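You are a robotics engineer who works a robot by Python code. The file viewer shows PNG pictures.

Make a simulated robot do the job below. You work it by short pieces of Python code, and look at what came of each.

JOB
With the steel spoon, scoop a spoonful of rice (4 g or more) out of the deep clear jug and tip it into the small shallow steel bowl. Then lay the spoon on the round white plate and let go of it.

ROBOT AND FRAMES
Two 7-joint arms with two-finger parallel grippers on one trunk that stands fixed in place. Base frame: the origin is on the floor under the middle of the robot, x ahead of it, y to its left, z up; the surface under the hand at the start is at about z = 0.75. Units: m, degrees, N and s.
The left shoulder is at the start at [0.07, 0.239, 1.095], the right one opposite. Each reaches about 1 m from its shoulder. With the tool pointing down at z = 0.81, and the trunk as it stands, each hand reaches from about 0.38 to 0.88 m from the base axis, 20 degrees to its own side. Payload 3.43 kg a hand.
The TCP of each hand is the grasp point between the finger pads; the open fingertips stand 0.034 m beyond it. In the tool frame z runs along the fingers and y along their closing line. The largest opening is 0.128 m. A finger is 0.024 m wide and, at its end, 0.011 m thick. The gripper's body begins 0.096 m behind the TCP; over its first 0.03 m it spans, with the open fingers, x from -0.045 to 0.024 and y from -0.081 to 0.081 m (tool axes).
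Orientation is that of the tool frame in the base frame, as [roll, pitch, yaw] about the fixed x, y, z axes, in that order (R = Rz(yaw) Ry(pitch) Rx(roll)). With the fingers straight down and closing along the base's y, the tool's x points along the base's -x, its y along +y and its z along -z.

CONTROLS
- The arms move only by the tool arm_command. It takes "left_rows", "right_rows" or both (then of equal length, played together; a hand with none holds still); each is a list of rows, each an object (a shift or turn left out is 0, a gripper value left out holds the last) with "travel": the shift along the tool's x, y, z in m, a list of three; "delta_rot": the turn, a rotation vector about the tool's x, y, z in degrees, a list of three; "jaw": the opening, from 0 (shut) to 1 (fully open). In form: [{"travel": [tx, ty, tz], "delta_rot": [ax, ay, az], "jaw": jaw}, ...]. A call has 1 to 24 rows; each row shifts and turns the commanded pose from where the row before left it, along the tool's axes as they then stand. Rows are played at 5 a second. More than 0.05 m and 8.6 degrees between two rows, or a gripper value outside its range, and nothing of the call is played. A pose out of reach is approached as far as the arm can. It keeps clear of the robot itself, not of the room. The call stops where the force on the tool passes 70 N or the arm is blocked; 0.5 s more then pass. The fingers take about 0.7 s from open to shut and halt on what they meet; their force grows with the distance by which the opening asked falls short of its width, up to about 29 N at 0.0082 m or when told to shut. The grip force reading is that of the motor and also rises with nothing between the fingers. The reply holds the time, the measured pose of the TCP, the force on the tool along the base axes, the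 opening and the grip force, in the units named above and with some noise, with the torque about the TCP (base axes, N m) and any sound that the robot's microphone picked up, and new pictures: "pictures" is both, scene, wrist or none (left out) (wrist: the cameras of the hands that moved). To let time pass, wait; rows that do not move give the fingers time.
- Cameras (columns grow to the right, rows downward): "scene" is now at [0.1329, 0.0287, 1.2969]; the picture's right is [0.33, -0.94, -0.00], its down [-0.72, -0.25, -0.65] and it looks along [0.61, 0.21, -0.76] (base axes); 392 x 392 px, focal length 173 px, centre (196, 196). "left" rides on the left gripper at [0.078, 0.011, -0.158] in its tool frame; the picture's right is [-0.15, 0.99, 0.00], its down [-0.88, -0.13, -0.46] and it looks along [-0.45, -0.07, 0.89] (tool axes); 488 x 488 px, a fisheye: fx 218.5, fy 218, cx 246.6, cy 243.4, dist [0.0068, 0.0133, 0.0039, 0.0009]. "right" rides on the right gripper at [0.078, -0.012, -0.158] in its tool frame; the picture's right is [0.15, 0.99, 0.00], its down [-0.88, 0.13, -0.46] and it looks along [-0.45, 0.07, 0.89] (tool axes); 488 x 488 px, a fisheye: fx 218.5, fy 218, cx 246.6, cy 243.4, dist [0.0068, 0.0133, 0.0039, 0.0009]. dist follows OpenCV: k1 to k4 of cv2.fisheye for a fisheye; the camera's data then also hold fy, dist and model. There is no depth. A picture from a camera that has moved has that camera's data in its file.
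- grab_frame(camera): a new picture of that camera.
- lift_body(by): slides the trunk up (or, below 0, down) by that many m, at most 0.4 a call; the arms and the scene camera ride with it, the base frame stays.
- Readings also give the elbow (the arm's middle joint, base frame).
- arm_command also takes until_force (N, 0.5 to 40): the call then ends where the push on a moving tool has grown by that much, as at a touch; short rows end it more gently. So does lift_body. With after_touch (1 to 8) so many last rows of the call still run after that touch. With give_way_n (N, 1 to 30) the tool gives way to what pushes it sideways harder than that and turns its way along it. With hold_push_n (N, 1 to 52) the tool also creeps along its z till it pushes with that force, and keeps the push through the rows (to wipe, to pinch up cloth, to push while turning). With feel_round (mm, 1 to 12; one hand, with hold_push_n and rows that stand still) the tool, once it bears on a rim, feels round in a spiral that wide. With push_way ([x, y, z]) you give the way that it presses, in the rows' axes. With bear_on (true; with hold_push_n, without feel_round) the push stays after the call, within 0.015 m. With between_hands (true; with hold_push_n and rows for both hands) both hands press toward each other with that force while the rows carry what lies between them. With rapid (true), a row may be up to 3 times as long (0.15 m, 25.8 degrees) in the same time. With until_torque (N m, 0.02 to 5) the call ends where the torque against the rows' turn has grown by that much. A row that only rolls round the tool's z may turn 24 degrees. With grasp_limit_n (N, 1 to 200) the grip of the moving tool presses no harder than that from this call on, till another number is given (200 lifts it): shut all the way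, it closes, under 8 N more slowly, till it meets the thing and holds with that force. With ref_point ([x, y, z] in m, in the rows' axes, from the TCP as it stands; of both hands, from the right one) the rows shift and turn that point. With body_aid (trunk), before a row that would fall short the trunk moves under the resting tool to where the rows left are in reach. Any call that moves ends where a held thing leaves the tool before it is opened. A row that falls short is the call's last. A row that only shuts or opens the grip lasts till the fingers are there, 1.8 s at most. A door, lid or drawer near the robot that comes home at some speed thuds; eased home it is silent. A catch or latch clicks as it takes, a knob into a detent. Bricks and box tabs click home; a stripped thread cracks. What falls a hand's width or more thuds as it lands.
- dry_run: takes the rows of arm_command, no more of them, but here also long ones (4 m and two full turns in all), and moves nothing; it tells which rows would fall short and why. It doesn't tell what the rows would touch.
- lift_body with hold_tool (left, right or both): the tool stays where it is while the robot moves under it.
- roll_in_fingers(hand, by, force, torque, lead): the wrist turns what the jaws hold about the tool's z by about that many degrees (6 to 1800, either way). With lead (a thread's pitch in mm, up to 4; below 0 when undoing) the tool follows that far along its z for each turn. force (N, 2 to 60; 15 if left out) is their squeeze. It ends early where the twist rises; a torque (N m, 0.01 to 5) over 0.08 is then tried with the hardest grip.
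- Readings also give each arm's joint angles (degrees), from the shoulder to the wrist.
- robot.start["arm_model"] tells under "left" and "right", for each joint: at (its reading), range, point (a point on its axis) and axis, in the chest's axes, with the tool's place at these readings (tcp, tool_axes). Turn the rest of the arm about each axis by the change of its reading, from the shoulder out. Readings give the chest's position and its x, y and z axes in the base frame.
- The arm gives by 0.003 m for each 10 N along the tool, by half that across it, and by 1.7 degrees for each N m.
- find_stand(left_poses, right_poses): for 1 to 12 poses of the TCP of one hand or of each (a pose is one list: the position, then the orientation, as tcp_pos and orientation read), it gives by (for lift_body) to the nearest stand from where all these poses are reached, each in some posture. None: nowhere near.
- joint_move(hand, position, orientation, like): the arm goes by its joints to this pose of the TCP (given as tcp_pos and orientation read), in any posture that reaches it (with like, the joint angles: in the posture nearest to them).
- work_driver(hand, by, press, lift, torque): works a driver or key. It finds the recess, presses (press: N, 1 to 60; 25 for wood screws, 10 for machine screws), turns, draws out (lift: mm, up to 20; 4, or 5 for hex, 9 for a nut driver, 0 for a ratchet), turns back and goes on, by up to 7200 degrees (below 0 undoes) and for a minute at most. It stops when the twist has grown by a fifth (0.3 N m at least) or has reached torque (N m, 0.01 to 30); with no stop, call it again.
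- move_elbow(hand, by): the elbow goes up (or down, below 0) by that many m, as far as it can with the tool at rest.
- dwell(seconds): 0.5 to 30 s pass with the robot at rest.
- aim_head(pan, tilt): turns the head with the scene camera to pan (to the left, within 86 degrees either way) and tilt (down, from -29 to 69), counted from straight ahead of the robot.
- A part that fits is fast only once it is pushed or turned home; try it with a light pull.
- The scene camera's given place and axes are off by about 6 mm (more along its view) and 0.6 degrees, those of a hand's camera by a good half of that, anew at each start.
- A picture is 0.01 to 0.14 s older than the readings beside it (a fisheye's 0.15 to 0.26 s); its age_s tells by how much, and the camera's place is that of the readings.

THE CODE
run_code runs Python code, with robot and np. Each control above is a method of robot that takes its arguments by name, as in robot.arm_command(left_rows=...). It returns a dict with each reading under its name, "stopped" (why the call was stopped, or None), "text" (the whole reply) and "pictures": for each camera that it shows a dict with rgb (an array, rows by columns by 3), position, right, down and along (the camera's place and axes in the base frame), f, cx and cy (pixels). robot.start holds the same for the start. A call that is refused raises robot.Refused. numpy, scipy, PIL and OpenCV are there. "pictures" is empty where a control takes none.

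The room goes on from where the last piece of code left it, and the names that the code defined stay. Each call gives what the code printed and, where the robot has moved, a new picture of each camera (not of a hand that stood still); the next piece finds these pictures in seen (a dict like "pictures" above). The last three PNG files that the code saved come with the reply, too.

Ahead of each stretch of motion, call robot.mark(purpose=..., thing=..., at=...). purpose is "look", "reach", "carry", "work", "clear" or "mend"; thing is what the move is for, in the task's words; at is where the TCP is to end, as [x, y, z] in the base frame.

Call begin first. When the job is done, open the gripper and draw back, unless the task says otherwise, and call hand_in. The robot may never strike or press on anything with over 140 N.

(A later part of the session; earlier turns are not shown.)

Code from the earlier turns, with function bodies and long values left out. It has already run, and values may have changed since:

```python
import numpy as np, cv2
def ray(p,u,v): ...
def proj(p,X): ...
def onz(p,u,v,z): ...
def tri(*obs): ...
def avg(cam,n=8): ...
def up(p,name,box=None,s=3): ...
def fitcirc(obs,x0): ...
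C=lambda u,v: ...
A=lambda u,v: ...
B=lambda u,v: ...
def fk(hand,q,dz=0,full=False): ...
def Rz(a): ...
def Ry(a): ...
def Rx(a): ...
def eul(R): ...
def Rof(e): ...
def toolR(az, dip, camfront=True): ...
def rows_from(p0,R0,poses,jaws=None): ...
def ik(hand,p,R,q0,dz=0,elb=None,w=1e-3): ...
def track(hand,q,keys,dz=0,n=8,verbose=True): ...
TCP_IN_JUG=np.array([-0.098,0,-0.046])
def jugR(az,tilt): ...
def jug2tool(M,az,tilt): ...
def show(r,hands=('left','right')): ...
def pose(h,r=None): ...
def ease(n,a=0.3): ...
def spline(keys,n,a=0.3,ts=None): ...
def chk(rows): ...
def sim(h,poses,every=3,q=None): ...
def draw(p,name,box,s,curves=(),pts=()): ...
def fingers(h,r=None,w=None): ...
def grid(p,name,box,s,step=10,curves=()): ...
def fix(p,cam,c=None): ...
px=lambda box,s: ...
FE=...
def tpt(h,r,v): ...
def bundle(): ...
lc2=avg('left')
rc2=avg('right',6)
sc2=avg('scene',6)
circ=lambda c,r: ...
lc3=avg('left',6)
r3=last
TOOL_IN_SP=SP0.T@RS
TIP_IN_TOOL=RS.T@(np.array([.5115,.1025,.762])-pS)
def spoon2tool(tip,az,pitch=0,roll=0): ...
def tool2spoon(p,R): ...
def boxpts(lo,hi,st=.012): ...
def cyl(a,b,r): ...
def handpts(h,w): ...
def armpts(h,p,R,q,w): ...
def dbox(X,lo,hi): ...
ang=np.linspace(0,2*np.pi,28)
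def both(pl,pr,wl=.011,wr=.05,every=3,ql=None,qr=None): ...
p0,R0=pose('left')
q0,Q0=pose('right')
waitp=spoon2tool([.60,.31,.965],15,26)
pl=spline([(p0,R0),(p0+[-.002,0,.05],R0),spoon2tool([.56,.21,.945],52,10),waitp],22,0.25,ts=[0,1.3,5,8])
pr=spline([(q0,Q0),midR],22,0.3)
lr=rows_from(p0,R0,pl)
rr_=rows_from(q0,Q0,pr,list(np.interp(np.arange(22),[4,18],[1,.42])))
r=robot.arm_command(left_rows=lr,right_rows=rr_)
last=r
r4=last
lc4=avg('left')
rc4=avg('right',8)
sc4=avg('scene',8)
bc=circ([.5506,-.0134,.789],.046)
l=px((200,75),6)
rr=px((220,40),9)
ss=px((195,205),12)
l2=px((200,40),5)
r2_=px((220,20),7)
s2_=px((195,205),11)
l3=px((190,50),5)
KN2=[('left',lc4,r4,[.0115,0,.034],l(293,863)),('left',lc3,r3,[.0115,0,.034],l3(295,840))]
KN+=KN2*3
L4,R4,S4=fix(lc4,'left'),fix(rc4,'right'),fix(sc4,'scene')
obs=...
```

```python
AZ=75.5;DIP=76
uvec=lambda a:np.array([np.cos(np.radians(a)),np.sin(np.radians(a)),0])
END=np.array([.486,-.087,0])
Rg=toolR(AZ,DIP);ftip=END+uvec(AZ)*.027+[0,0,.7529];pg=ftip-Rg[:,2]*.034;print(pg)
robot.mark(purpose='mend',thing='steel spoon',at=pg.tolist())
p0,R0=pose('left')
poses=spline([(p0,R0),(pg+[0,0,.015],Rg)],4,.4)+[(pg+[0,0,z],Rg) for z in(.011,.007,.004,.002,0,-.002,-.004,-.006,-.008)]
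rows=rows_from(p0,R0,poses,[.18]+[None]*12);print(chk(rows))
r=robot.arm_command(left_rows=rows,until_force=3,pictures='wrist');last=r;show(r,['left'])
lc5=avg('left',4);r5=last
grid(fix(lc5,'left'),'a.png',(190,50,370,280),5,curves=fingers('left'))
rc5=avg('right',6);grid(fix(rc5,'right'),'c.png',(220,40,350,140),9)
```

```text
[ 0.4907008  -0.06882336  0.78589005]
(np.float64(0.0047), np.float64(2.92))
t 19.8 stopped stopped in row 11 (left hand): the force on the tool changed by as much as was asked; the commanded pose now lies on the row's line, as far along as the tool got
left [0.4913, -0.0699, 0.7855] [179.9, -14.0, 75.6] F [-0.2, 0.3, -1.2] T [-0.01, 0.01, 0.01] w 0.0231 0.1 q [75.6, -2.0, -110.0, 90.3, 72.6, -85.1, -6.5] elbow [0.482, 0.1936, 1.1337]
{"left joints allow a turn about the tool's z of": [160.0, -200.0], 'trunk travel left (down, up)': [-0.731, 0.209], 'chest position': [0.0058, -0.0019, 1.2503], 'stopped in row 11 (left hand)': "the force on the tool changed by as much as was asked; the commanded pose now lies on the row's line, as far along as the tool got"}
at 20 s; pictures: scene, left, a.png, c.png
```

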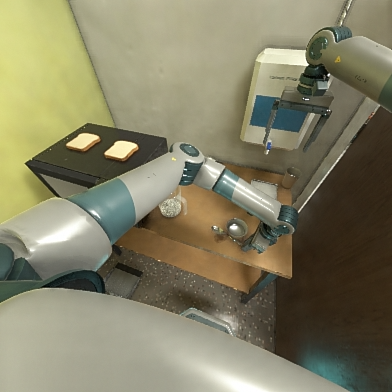

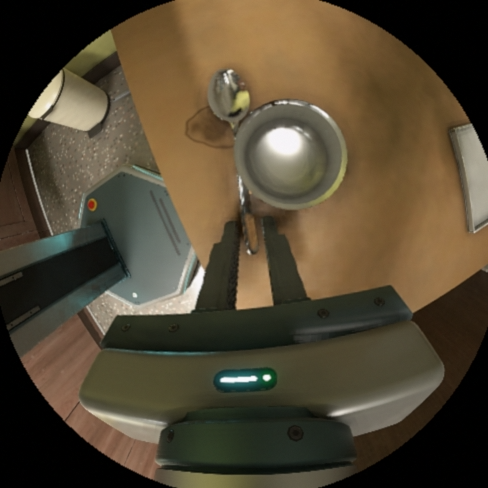

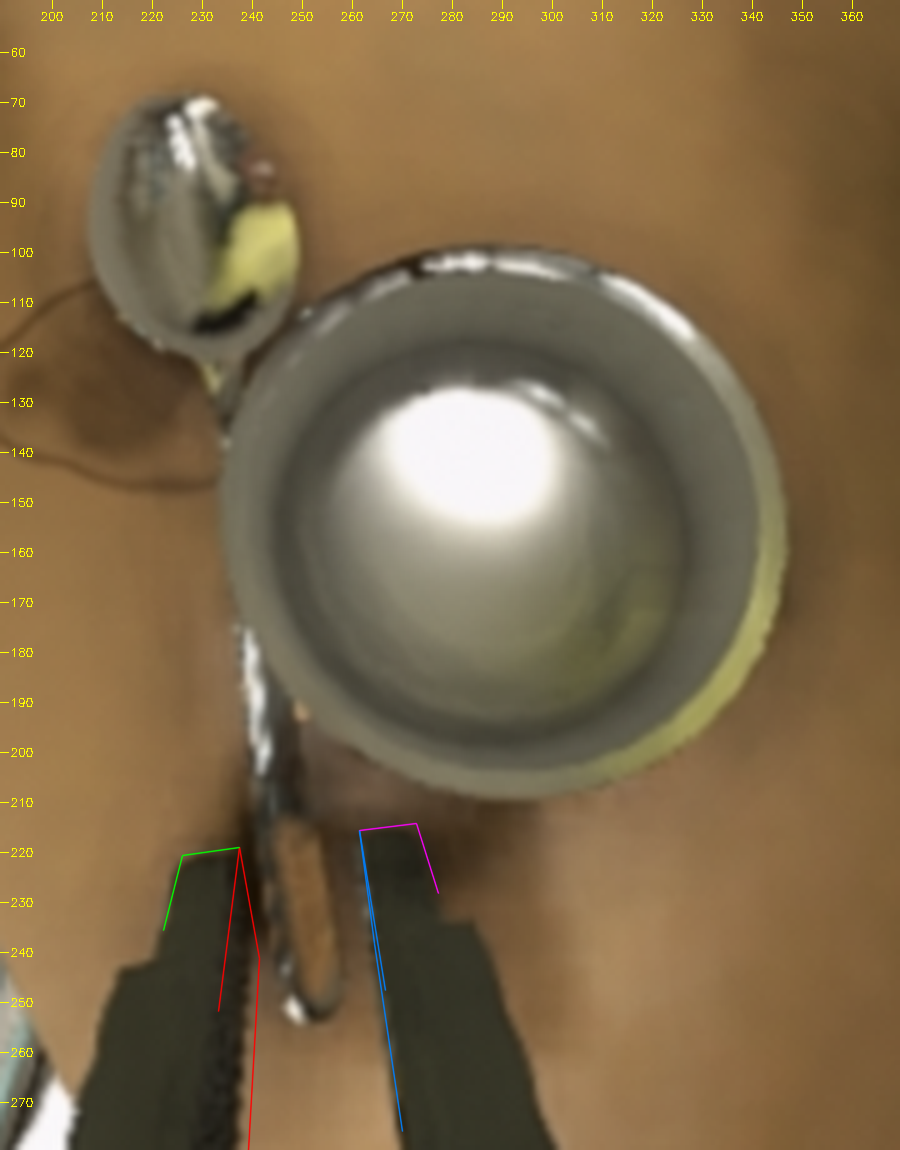

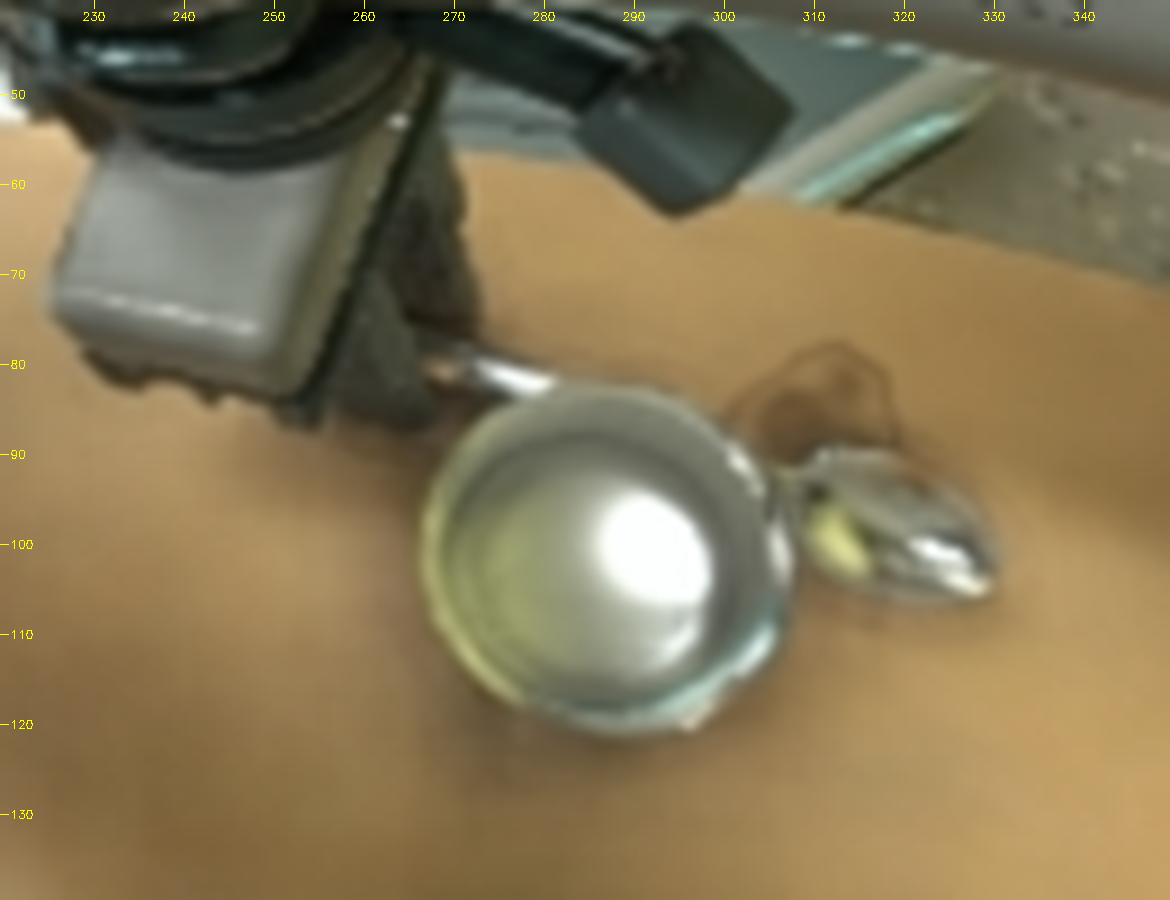

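```python
BC=np.array([.5513,-.0112])
def bowlclr(X):
    X=X[X[:,2]<.80];rr_=np.hypot(X[:,0]-BC[0],X[:,1]-BC[1]);rb=np.interp(X[:,2],[.75,.77,.789],[.038,.043,.0465])
    return np.hypot(np.maximum(rr_-rb,-1),np.maximum(X[:,2]-.789,0)).min()
p0,R0=pose('left');PIV=END+uvec(AZ)*.160
poses=[]
for s in ease(12,.3):
    az=AZ-22*min(1,s/.85)**1 if False else AZ-22*np.sin(min(1,s/.9)*np.pi/2)
    al=np.interp(s,[0,.3,1],[.027,.029,.060]);off=np.interp(s,[0,.15,.85,1],[0,-.0055,-.0055,-.0005])
    R=toolR(az,DIP);ft=PIV-uvec(az)*(.160-al)+R[:,1]*off;p=ft-R[:,2]*.034;p[2]=p0[2]
    poses.append((p,R));print(round(az,1),p.round(4),round(bowlclr(p+handpts('left',.023)@R.T),4))
rows=rows_from(p0,R0,poses);print(chk(rows))
robot.mark(purpose='mend',thing='steel spoon',at=poses[-1][0].tolist())
r=robot.arm_command(left_rows=rows,pictures='wrist');last=r;show(r,['left'])
lc6=avg('left',4);r6=last
grid(fix(lc6,'left'),'a.png',(190,70,380,300),5,curves=fingers('left'))
rc6=avg('right',6);grid(fix(rc6,'right'),'c.png',(220,40,350,140),9)
```

```text
75.2 [ 0.4896 -0.0685  0.7855] 0.0151
73.4 [ 0.484  -0.0665  0.7855] 0.0172
70.0 [ 0.473  -0.062   0.7855] 0.0219
65.8 [ 0.4638 -0.057   0.7855] 0.0268
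61.9 [ 0.4574 -0.0492  0.7855] 0.0286
58.6 [ 0.4535 -0.0405  0.7855] 0.0287
56.1 [ 0.4517 -0.0328  0.7855] 0.0279
54.4 [ 0.4518 -0.0263  0.7855] 0.026
53.6 [ 0.4537 -0.0212  0.7855] 0.023
53.5 [ 0.4584 -0.0196  0.7855] 0.018
53.5 [ 0.4608 -0.0189  0.7855] 0.0155
53.5 [ 0.4613 -0.0188  0.7855] 0.015
(np.float64(0.0118), np.float64(4.2))
t 22.6 stopped None
left [0.4613, -0.0168, 0.7877] [179.8, -14.1, 53.3] F [-0.9, 0.6, 0.4] T [0.03, -0.03, -0.01] w 0.0231 0.0 q [78.1, 4.4, -115.3, 105.9, 65.4, -82.3, -17.6] elbow [0.4857, 0.2451, 1.1468]
{"left joints allow a turn about the tool's z of": [160.0, -210.0], 'trunk travel left (down, up)': [-0.731, 0.209], 'chest position': [0.0052, 0.0001, 1.2523]}
at 23 s; pictures: scene, left, a.png, c.png
```

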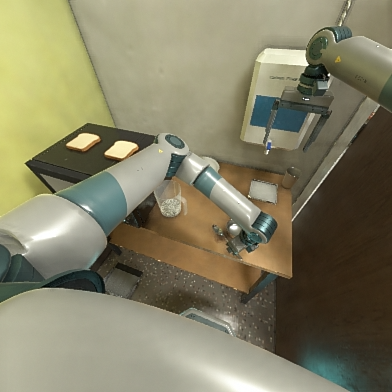

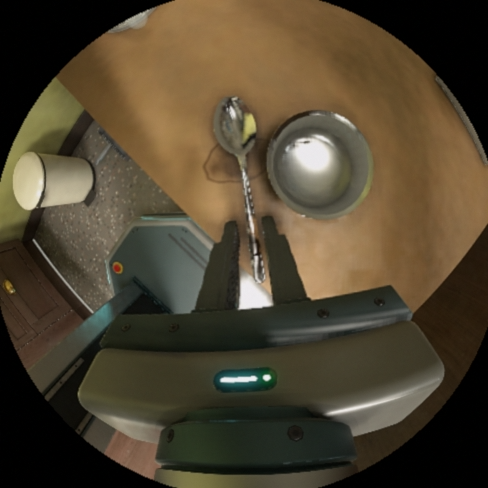

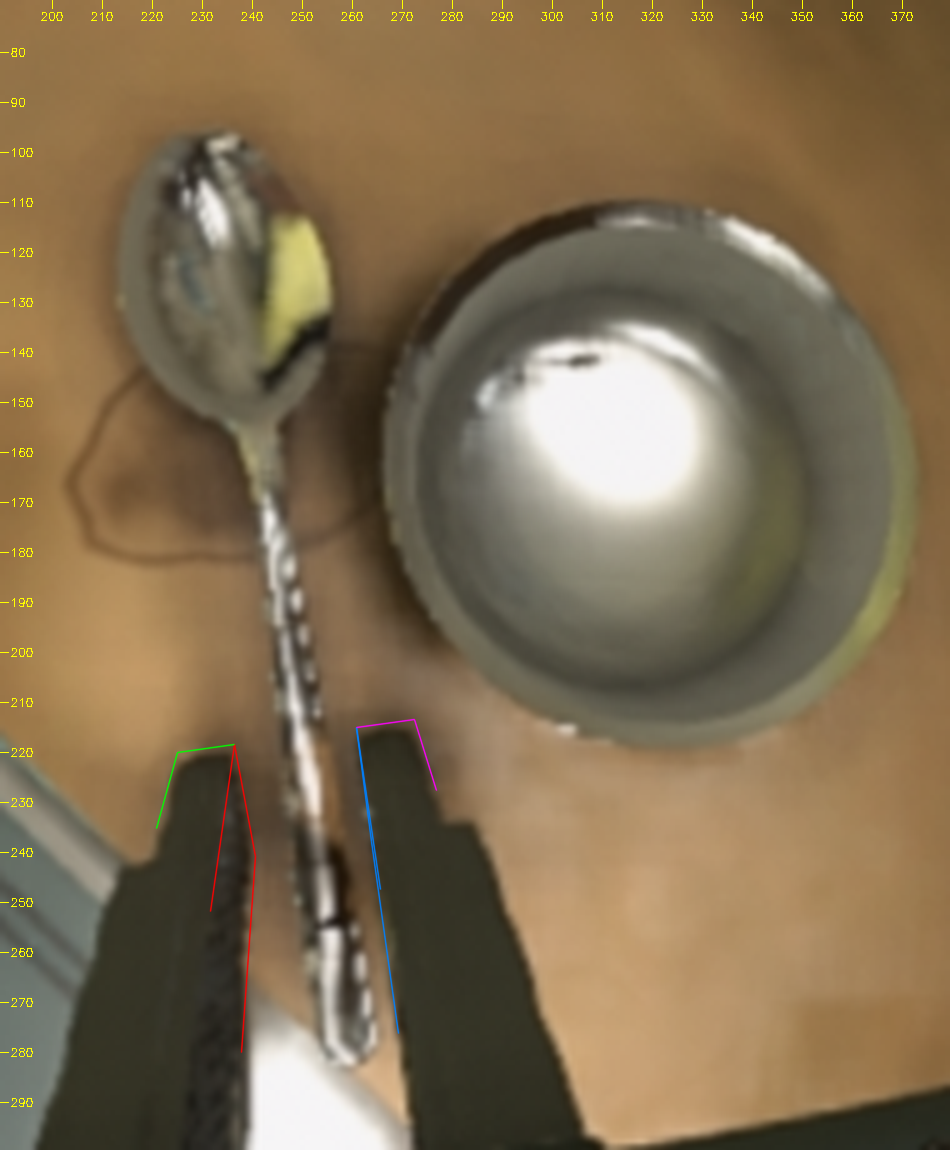

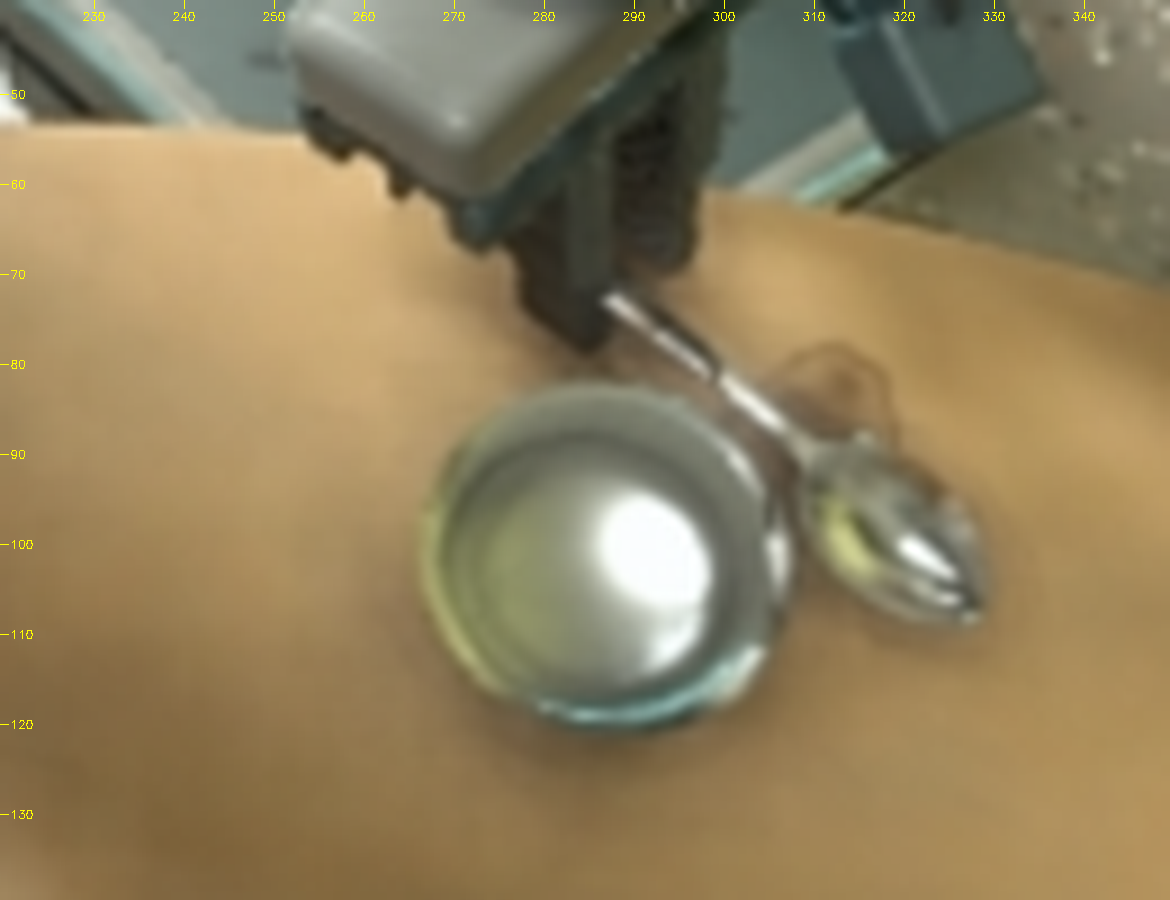

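```python
robot.mark(purpose='reach',thing='steel spoon',at=[.4622,-.0175,.7852])
r=robot.arm_command(left_rows=[{'travel':[0,.001,.0015]},{},{},{},{},{'jaw':0.0},{}],hold_push_n=2.5,pictures='wrist');last=r;show(r,['left'])
lc7=avg('left',6);r7=last
grid(fix(lc7,'left'),'a.png',(190,70,380,300),5,curves=fingers('left'))
rc7=avg('right',8);sc7=avg('scene',8);grid(fix(rc7,'right'),'c.png',(250,40,350,130),11);grid(fix(sc7,'scene'),'b.png',(200,205,270,275),14)
```

```text
t 24.3 stopped None
left [0.4619, -0.0167, 0.7858] [179.9, -14.0, 53.3] F [1.3, -0.3, 2.6] T [0.0, 0.05, 0.0] w 0.0091 29.0 q [78.0, 4.4, -115.2, 105.5, 65.5, -82.2, -17.9] elbow [0.4857, 0.2451, 1.1468]
{"left joints allow a turn about the tool's z of": [160.0, -210.0], 'trunk travel left (down, up)': [-0.731, 0.209], 'chest position': [0.0052, 0.0001, 1.2523]}
at 24 s; pictures: scene, left, a.png, c.png, b.png
```

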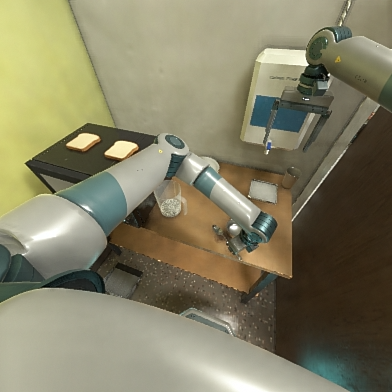

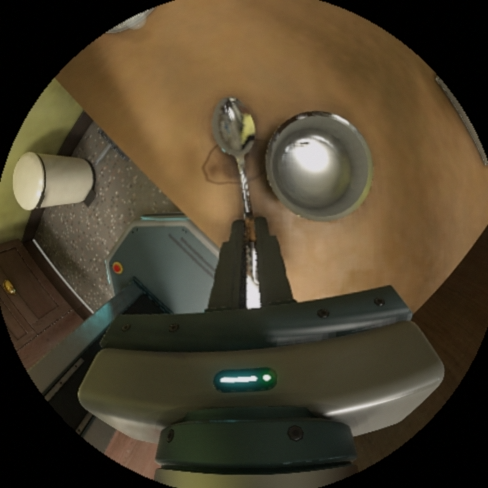

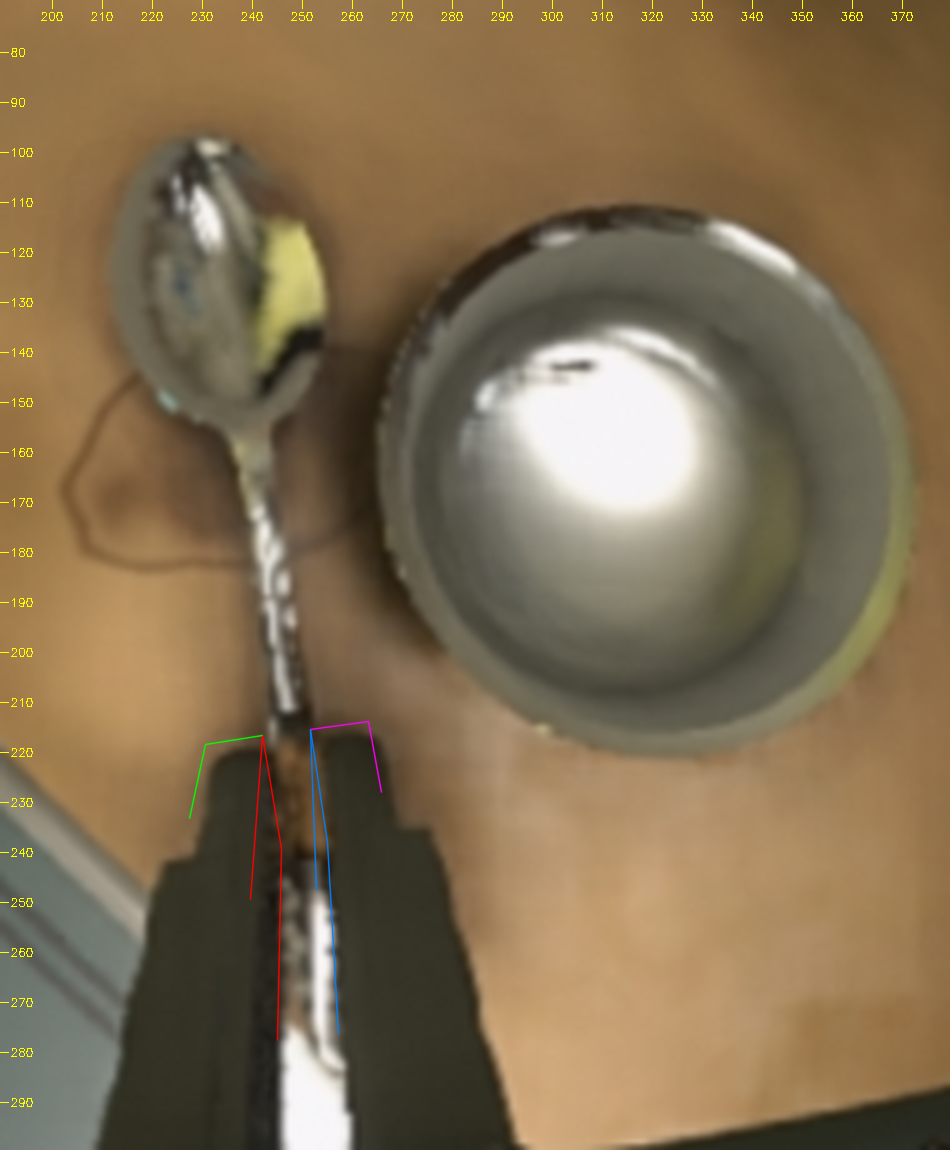

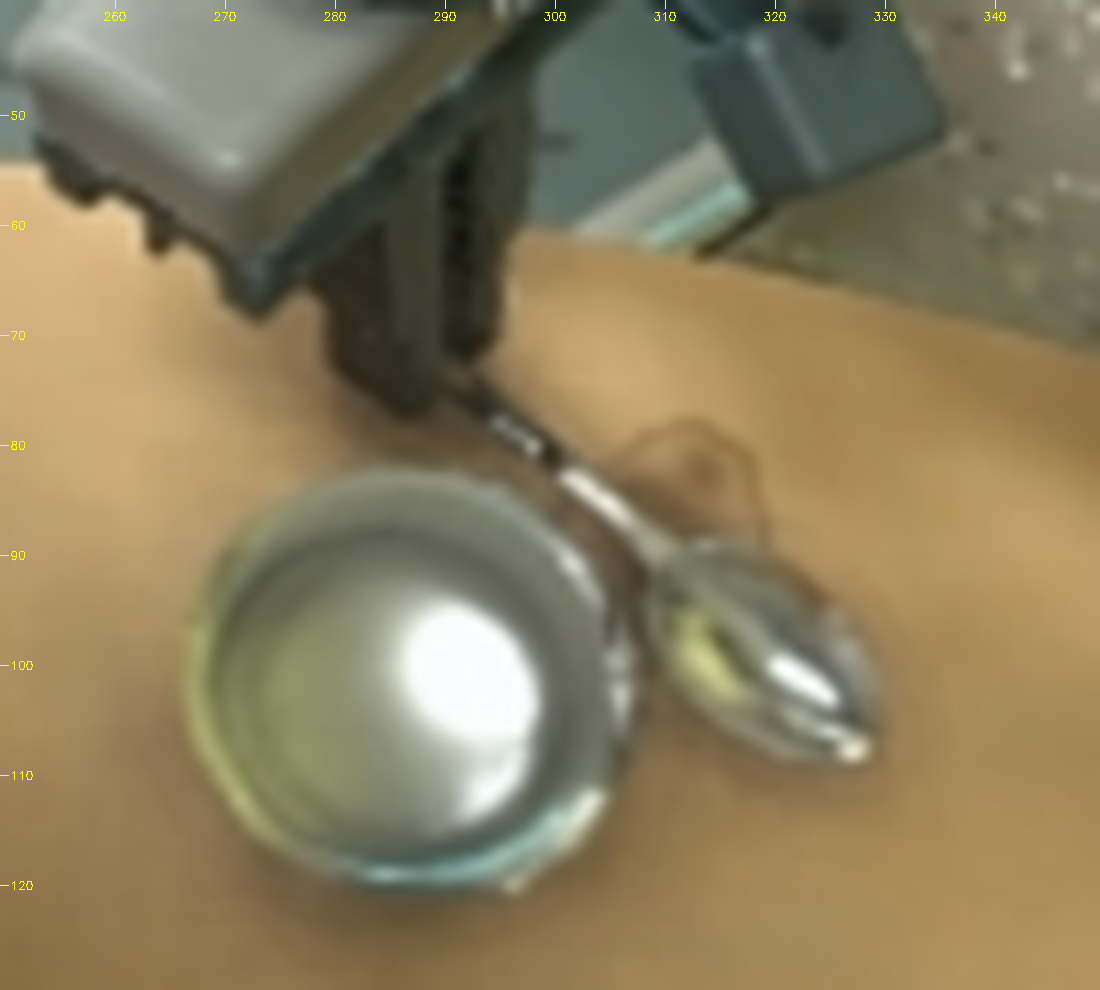

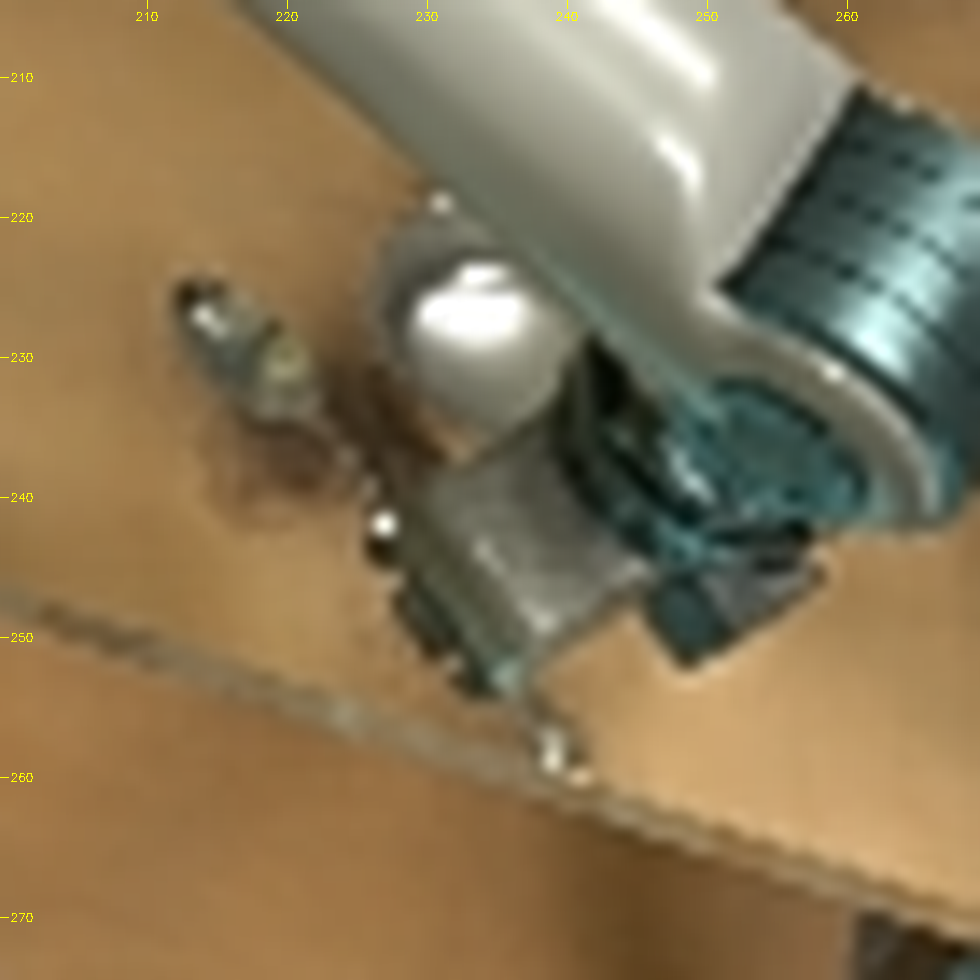

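```python
robot.mark(purpose='carry',thing='steel spoon',at=[.47,.27,1.06])
p0,R0=pose('left')
poses=spline([(p0,R0),(p0+[0,.001,.012],R0),(p0+[.003,.012,.035],R0)],6,.4)
r=robot.arm_command(left_rows=rows_from(p0,R0,poses),pictures='wrist');last=r;show(r,['left'])
lc8=avg('left',6);r8=last
a=np.hstack([lc7['rgb'][80:300,195:285],lc8['rgb'][80:300,195:285]]);up(a,'a.png',None,5)
rc8=avg('right',8);grid(fix(rc8,'right'),'c.png',(250,20,360,130),9)
```

```text
t 25.9 stopped None
left [0.4643, -0.0051, 0.8198] [-179.9, -13.9, 53.2] F [0.4, -0.4, 0.1] T [-0.03, 0.04, -0.01] w 0.0016 29.4 q [81.1, 6.5, -113.2, 109.5, 68.0, -83.9, -17.9] elbow [0.4908, 0.2594, 1.1709]
{"left joints allow a turn about the tool's z of": [160.0, -210.0], 'trunk travel left (down, up)': [-0.731, 0.209], 'chest position': [0.0053, 0.0002, 1.2523]}
at 26 s; pictures: scene, left, a.png, c.png
```

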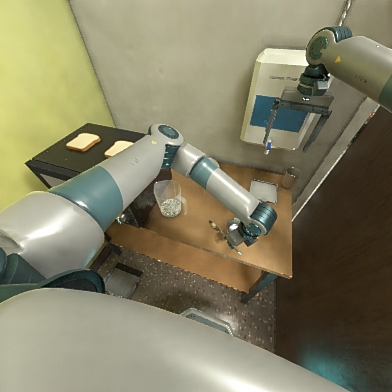

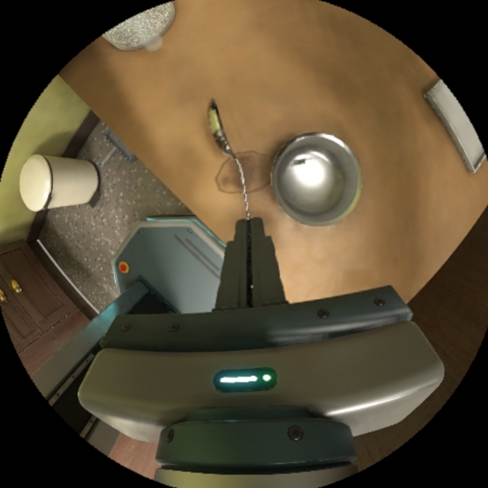

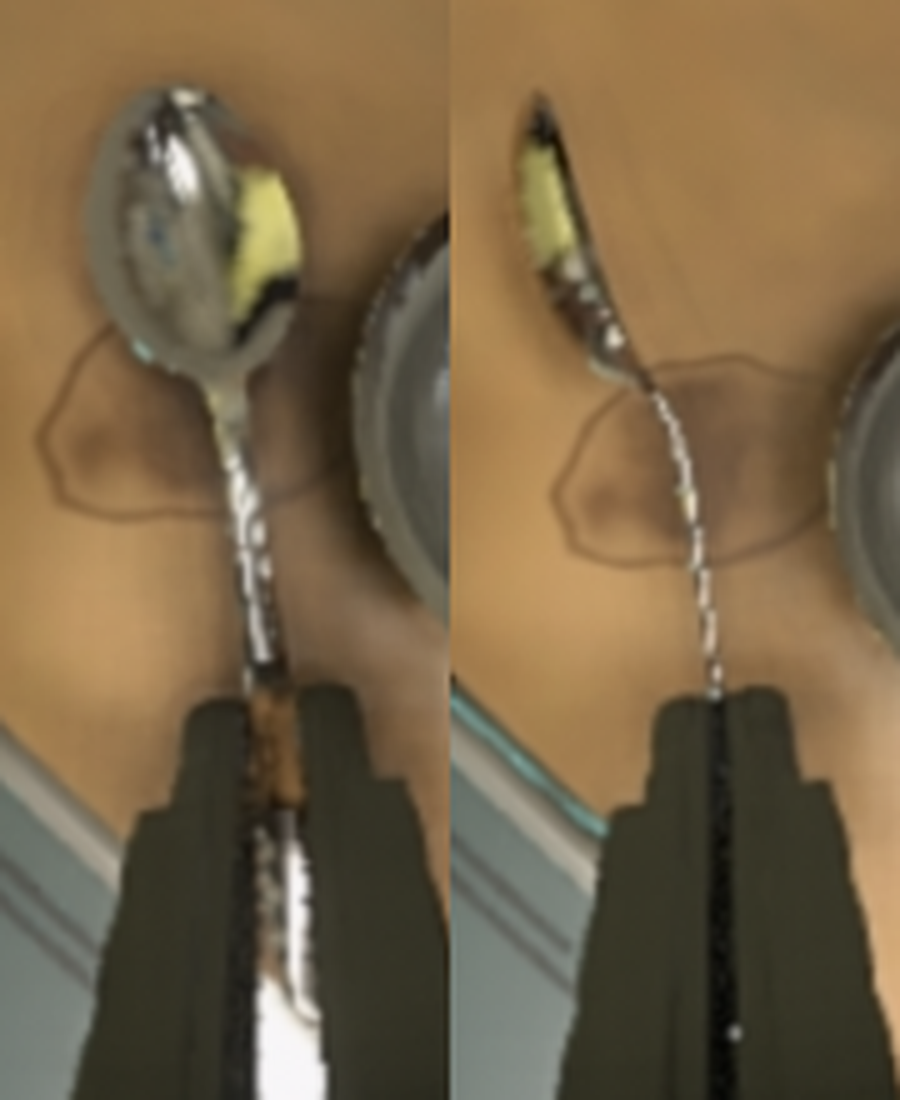

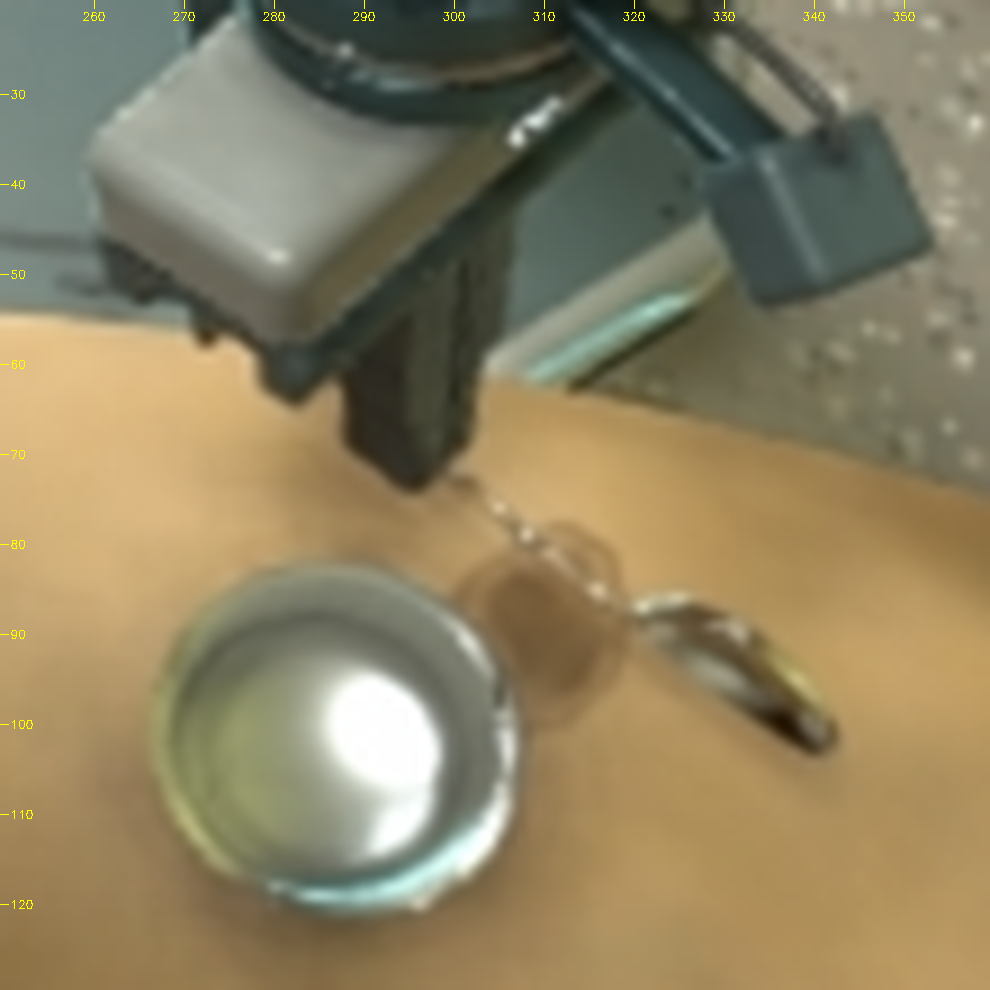

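```python
sc8=avg('scene',8)
L8,R8,S8=fix(lc8,'left'),fix(rc8,'right'),fix(sc8,'scene')
grid(L8,'a.png',(195,85,275,300),5,curves=fingers('left'))
grid(S8,'b.png',(200,205,260,265),16,curves=fingers('left'))
grid(R8,'c.png',(280,50,350,110),14,curves=fingers('left'))
```

```text
at 26 s; pictures: a.png, b.png, c.png
```

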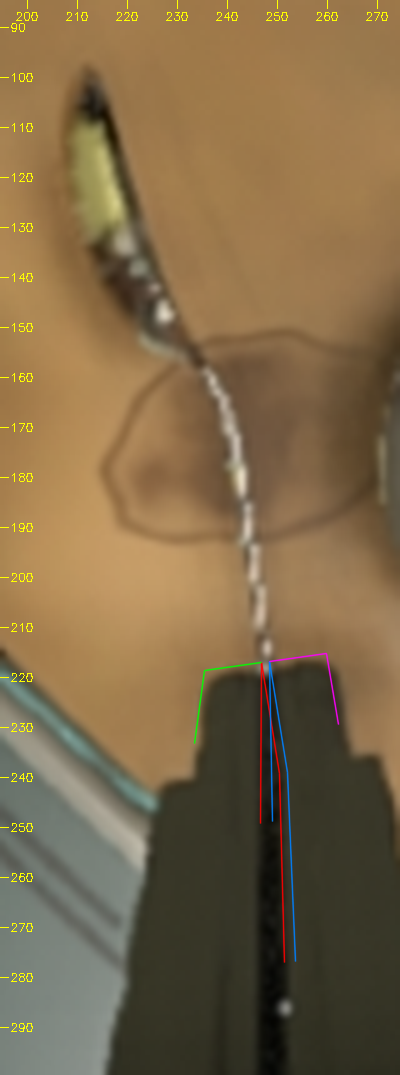

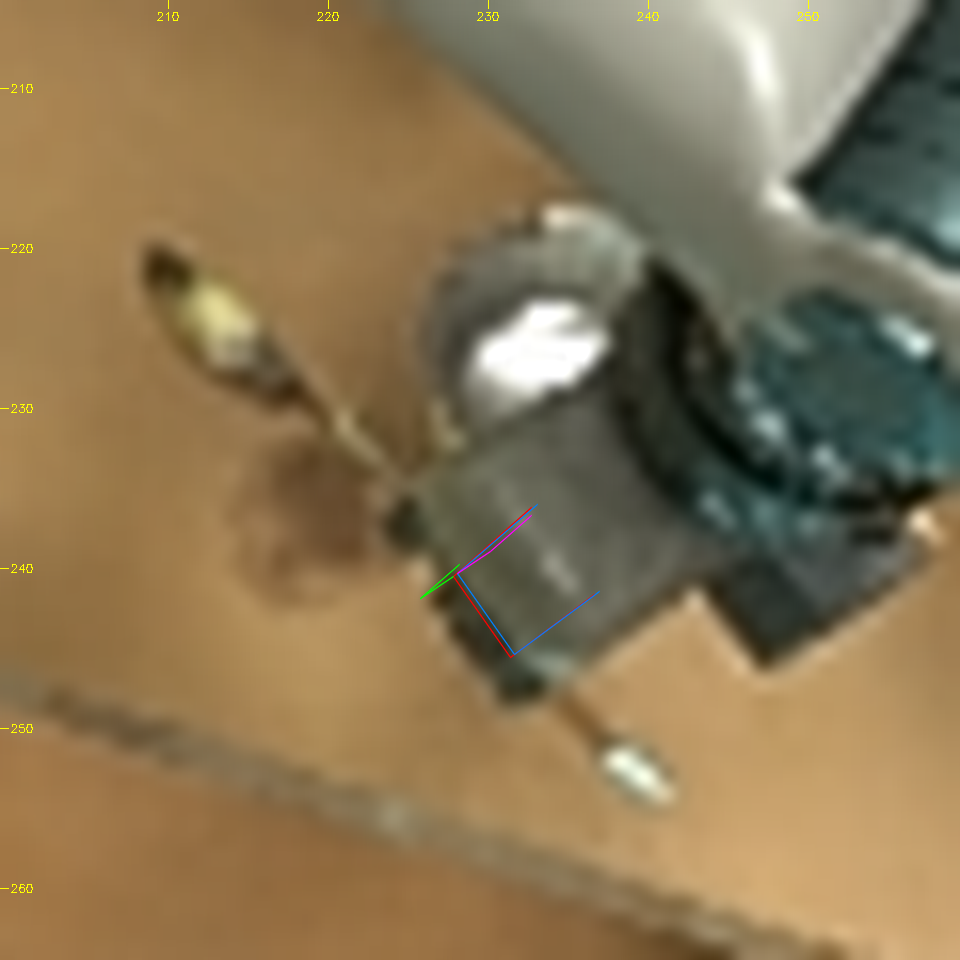

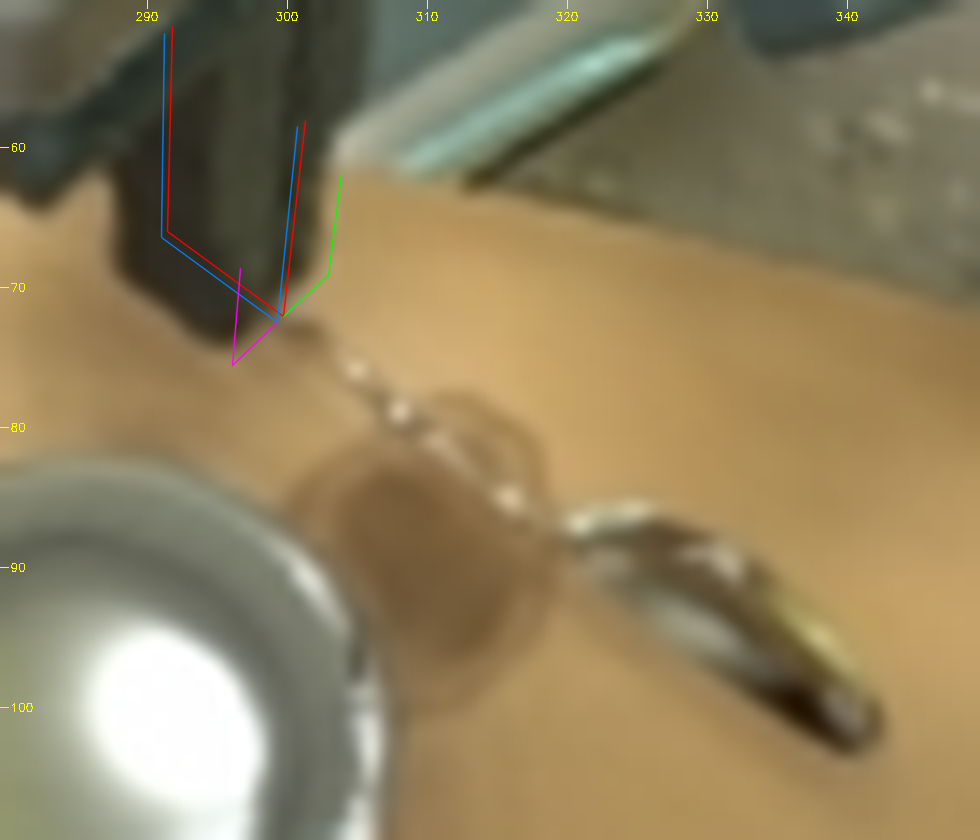

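```python
l=px((195,85),5);ss=px((200,205),16);rr=px((280,50),14)
p8,Q8=pose('left',r8);tt=lambda X:(Q8.T@(X-p8)).round(4)
def shifted(p,du,dv): q=dict(p);q['cx']=p['cx']+du;q['cy']=p['cy']+dv;return q
for R8_ in(R8,shifted(R8,-.7,-1.1)):
    for n,o in [('tip',[(L8,*l(89,66)),(R8_,*rr(878,740)),(S8,*ss(143,250))]),('neck',[(L8,*l(197,356)),(R8_,*rr(563,530)),(S8,*ss(305,392))]),('end',[(L8,*l(286,1015)),(S8,*ss(673,800))])]:
        X,e=tri(*o);print(n,X,tt(X),e)
# profile on the assumed sheet
def onplane(p,u,v,P0,n):
    o,d=ray(p,u,v);return o+d*((P0-o)@n)/(d@n)
for dep,angd in[(.029,14),(.029,8)]:
    P0=p8+Q8@[0,0,dep];hdir=np.array([np.cos(np.radians(angd)),0,np.sin(np.radians(angd))]);n=Q8@np.array([-hdir[2],0,hdir[0]])
    print(dep,angd,[(round(float((tt(onplane(L8,*l(*q),P0,n))-[0,0,dep])@hdir),4),float(tt(onplane(L8,*l(*q),P0,n))[1])) for q in[(286,1015),(267,650),(254,570),(240,480),(226,415),(197,356),(140,340),(95,260),(70,170),(89,66)]])
```

```text
tip [0.5325 0.1115 0.8075] [ 0.1273 -0.0152  0.0442] [0.0009, 0.0012, 0.0008]
neck [0.5076 0.0585 0.8013] [ 0.0702 -0.0034  0.0364] [0.0007, 0.0021, 0.0015]
end [ 0.4306 -0.0468  0.7969] [-0.0575 -0.002   0.0094] [0.0047, 0.0047]
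tip [0.5337 0.1127 0.8057] [ 0.1285 -0.0149  0.0464] [0.0002, 0.0004, 0.0003]
neck [0.5085 0.0594 0.7996] [ 0.071  -0.0032  0.0384] [0.0006, 0.0006, 0.0008]
end [ 0.4306 -0.0468  0.7969] [-0.0575 -0.002   0.0094] [0.0047, 0.0047]
0.029 14 [(-0.0595, -0.0059), (0.0152, 0.0008), (0.0304, 0.0005), (0.0476, 0.0004), (0.0602, -0.0004), (0.0723, -0.0042), (0.0772, -0.0143), (0.0946, -0.0206), (0.1141, -0.023), (0.1359, -0.0166)]
0.029 8 [(-0.0628, -0.0065), (0.0153, 0.0008), (0.0307, 0.0007), (0.0476, 0.0006), (0.0598, -0.0001), (0.0713, -0.0036), (0.076, -0.0133), (0.0923, -0.0191), (0.1103, -0.0211), (0.13, -0.0148)]
at 26 s; pictures: none, as the robot has not moved
```

```python
def set_spoon(tip,ang,bend=10.8):
    global TIP_IN_TOOL,TOOL_IN_SP
    h=np.array([np.cos(np.radians(ang)),0,np.sin(np.radians(ang))]);y=np.array([0,1.,0]);b=np.radians(bend)
    X=h*np.cos(b)-y*np.sin(b);Z=h*np.sin(b)+y*np.cos(b);TOOL_IN_SP=np.c_[X,np.cross(Z,X),Z].T;TIP_IN_TOOL=np.array(tip)
set_spoon([.128,-.0155,.046],8)
hx=np.linspace(.06,.191,30);hz=np.interp(hx,[.06,.07,.083,.13,.16,.191],[0,.001,-.001,-.0095,-.016,-.027])
SPOON=np.vstack([np.c_[-.03+.03*s*np.cos(ang),.02*s*np.sin(ang),np.full(28,-.011*(1-s**2.5))] for s in(1,.85,.65,.4,.05)]+[np.c_[-hx,np.full(30,y),hz] for y in(-.005,.005)])
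JD,JR0,JR1=.143,.046,.0565
def jugclr(Xj):
    # points in a frame with x into the jug from the mouth centre; distance to wall, bottom, rim
    d=Xj[:,0];r=np.hypot(Xj[:,1],Xj[:,2]);P=np.c_[d,r]
    def seg(a,b):
        a,b=np.array(a),np.array(b);t=np.clip((P-a)@(b-a)/((b-a)@(b-a)),0,1);return np.linalg.norm(P-a-np.outer(t,b-a),axis=1)
    return np.minimum(seg([0,JR1],[JD,JR0]),seg([JD,JR0],[JD,0]))
def Tj(phi,theta): return Rz(phi)@Ry(90-theta)
def jugtilt(phi,theta,eta): return Rz(phi)@Ry(-theta)@Rz(eta)
def rtool(M,J,beta): return np.array(M)+J@TCP_IN_JUG,J@toolR(0,beta)
def sp_in(M,phi,theta,tip,yaw,wpitch): return spoon2tool(np.array(M)+Tj(phi,theta)@np.array(tip),phi+yaw,wpitch)
HL=handpts('left',.002)
def spclr(M,phi,theta,ps):
    T=Tj(phi,theta);t,Q=tool2spoon(*ps);return round(jugclr((t+SPOON@Q.T-M)@T).min(),4),round(jugclr((ps[0]+HL@ps[1].T-M)@T).min(),4)
M=np.array([.6,.12,.96])
for yaw in(10,14,18):
  print(yaw,[spclr(M,45,70,sp_in(M,45,70,tip,yaw,wp)) for tip,wp in[((.075,-.010,-.042),38),((.11,-.002,-.04),40),((.133,.004,-.038),42),((.13,.004,-.01),28),((.115,.003,.008),12),((.095,0,.012),0),((.04,0,.012),0)]])
# tap and dispenser
up(sc8,'a.png',(230,110,330,200),10);up(rc8,'b.png',(180,230,340,310),6)
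```

```text
10 [(np.float64(0.0036), np.float64(0.0417)), (np.float64(0.0059), np.float64(0.0204)), (np.float64(0.0067), np.float64(0.0002)), (np.float64(0.013), np.float64(0.0061)), (np.float64(0.0274), np.float64(0.0104)), (np.float64(0.0175), np.float64(0.0079)), (np.float64(0.0301), np.float64(0.0599))]
14 [(np.float64(0.0033), np.float64(0.0382)), (np.float64(0.0059), np.float64(0.0215)), (np.float64(0.0068), np.float64(0.0022)), (np.float64(0.0127), np.float64(0.0118)), (np.float64(0.0205), np.float64(0.0125)), (np.float64(0.0125), np.float64(0.0039)), (np.float64(0.0278), np.float64(0.0578))]
18 [(np.float64(0.003), np.float64(0.0348)), (np.float64(0.0058), np.float64(0.015)), (np.float64(0.0069), np.float64(0.0069)), (np.float64(0.0124), np.float64(0.0112)), (np.float64(0.0128), np.float64(0.006)), (np.float64(0.0068), np.float64(0.0015)), (np.float64(0.0254), np.float64(0.0554))]
at 26 s; pictures: a.png, b.png
```

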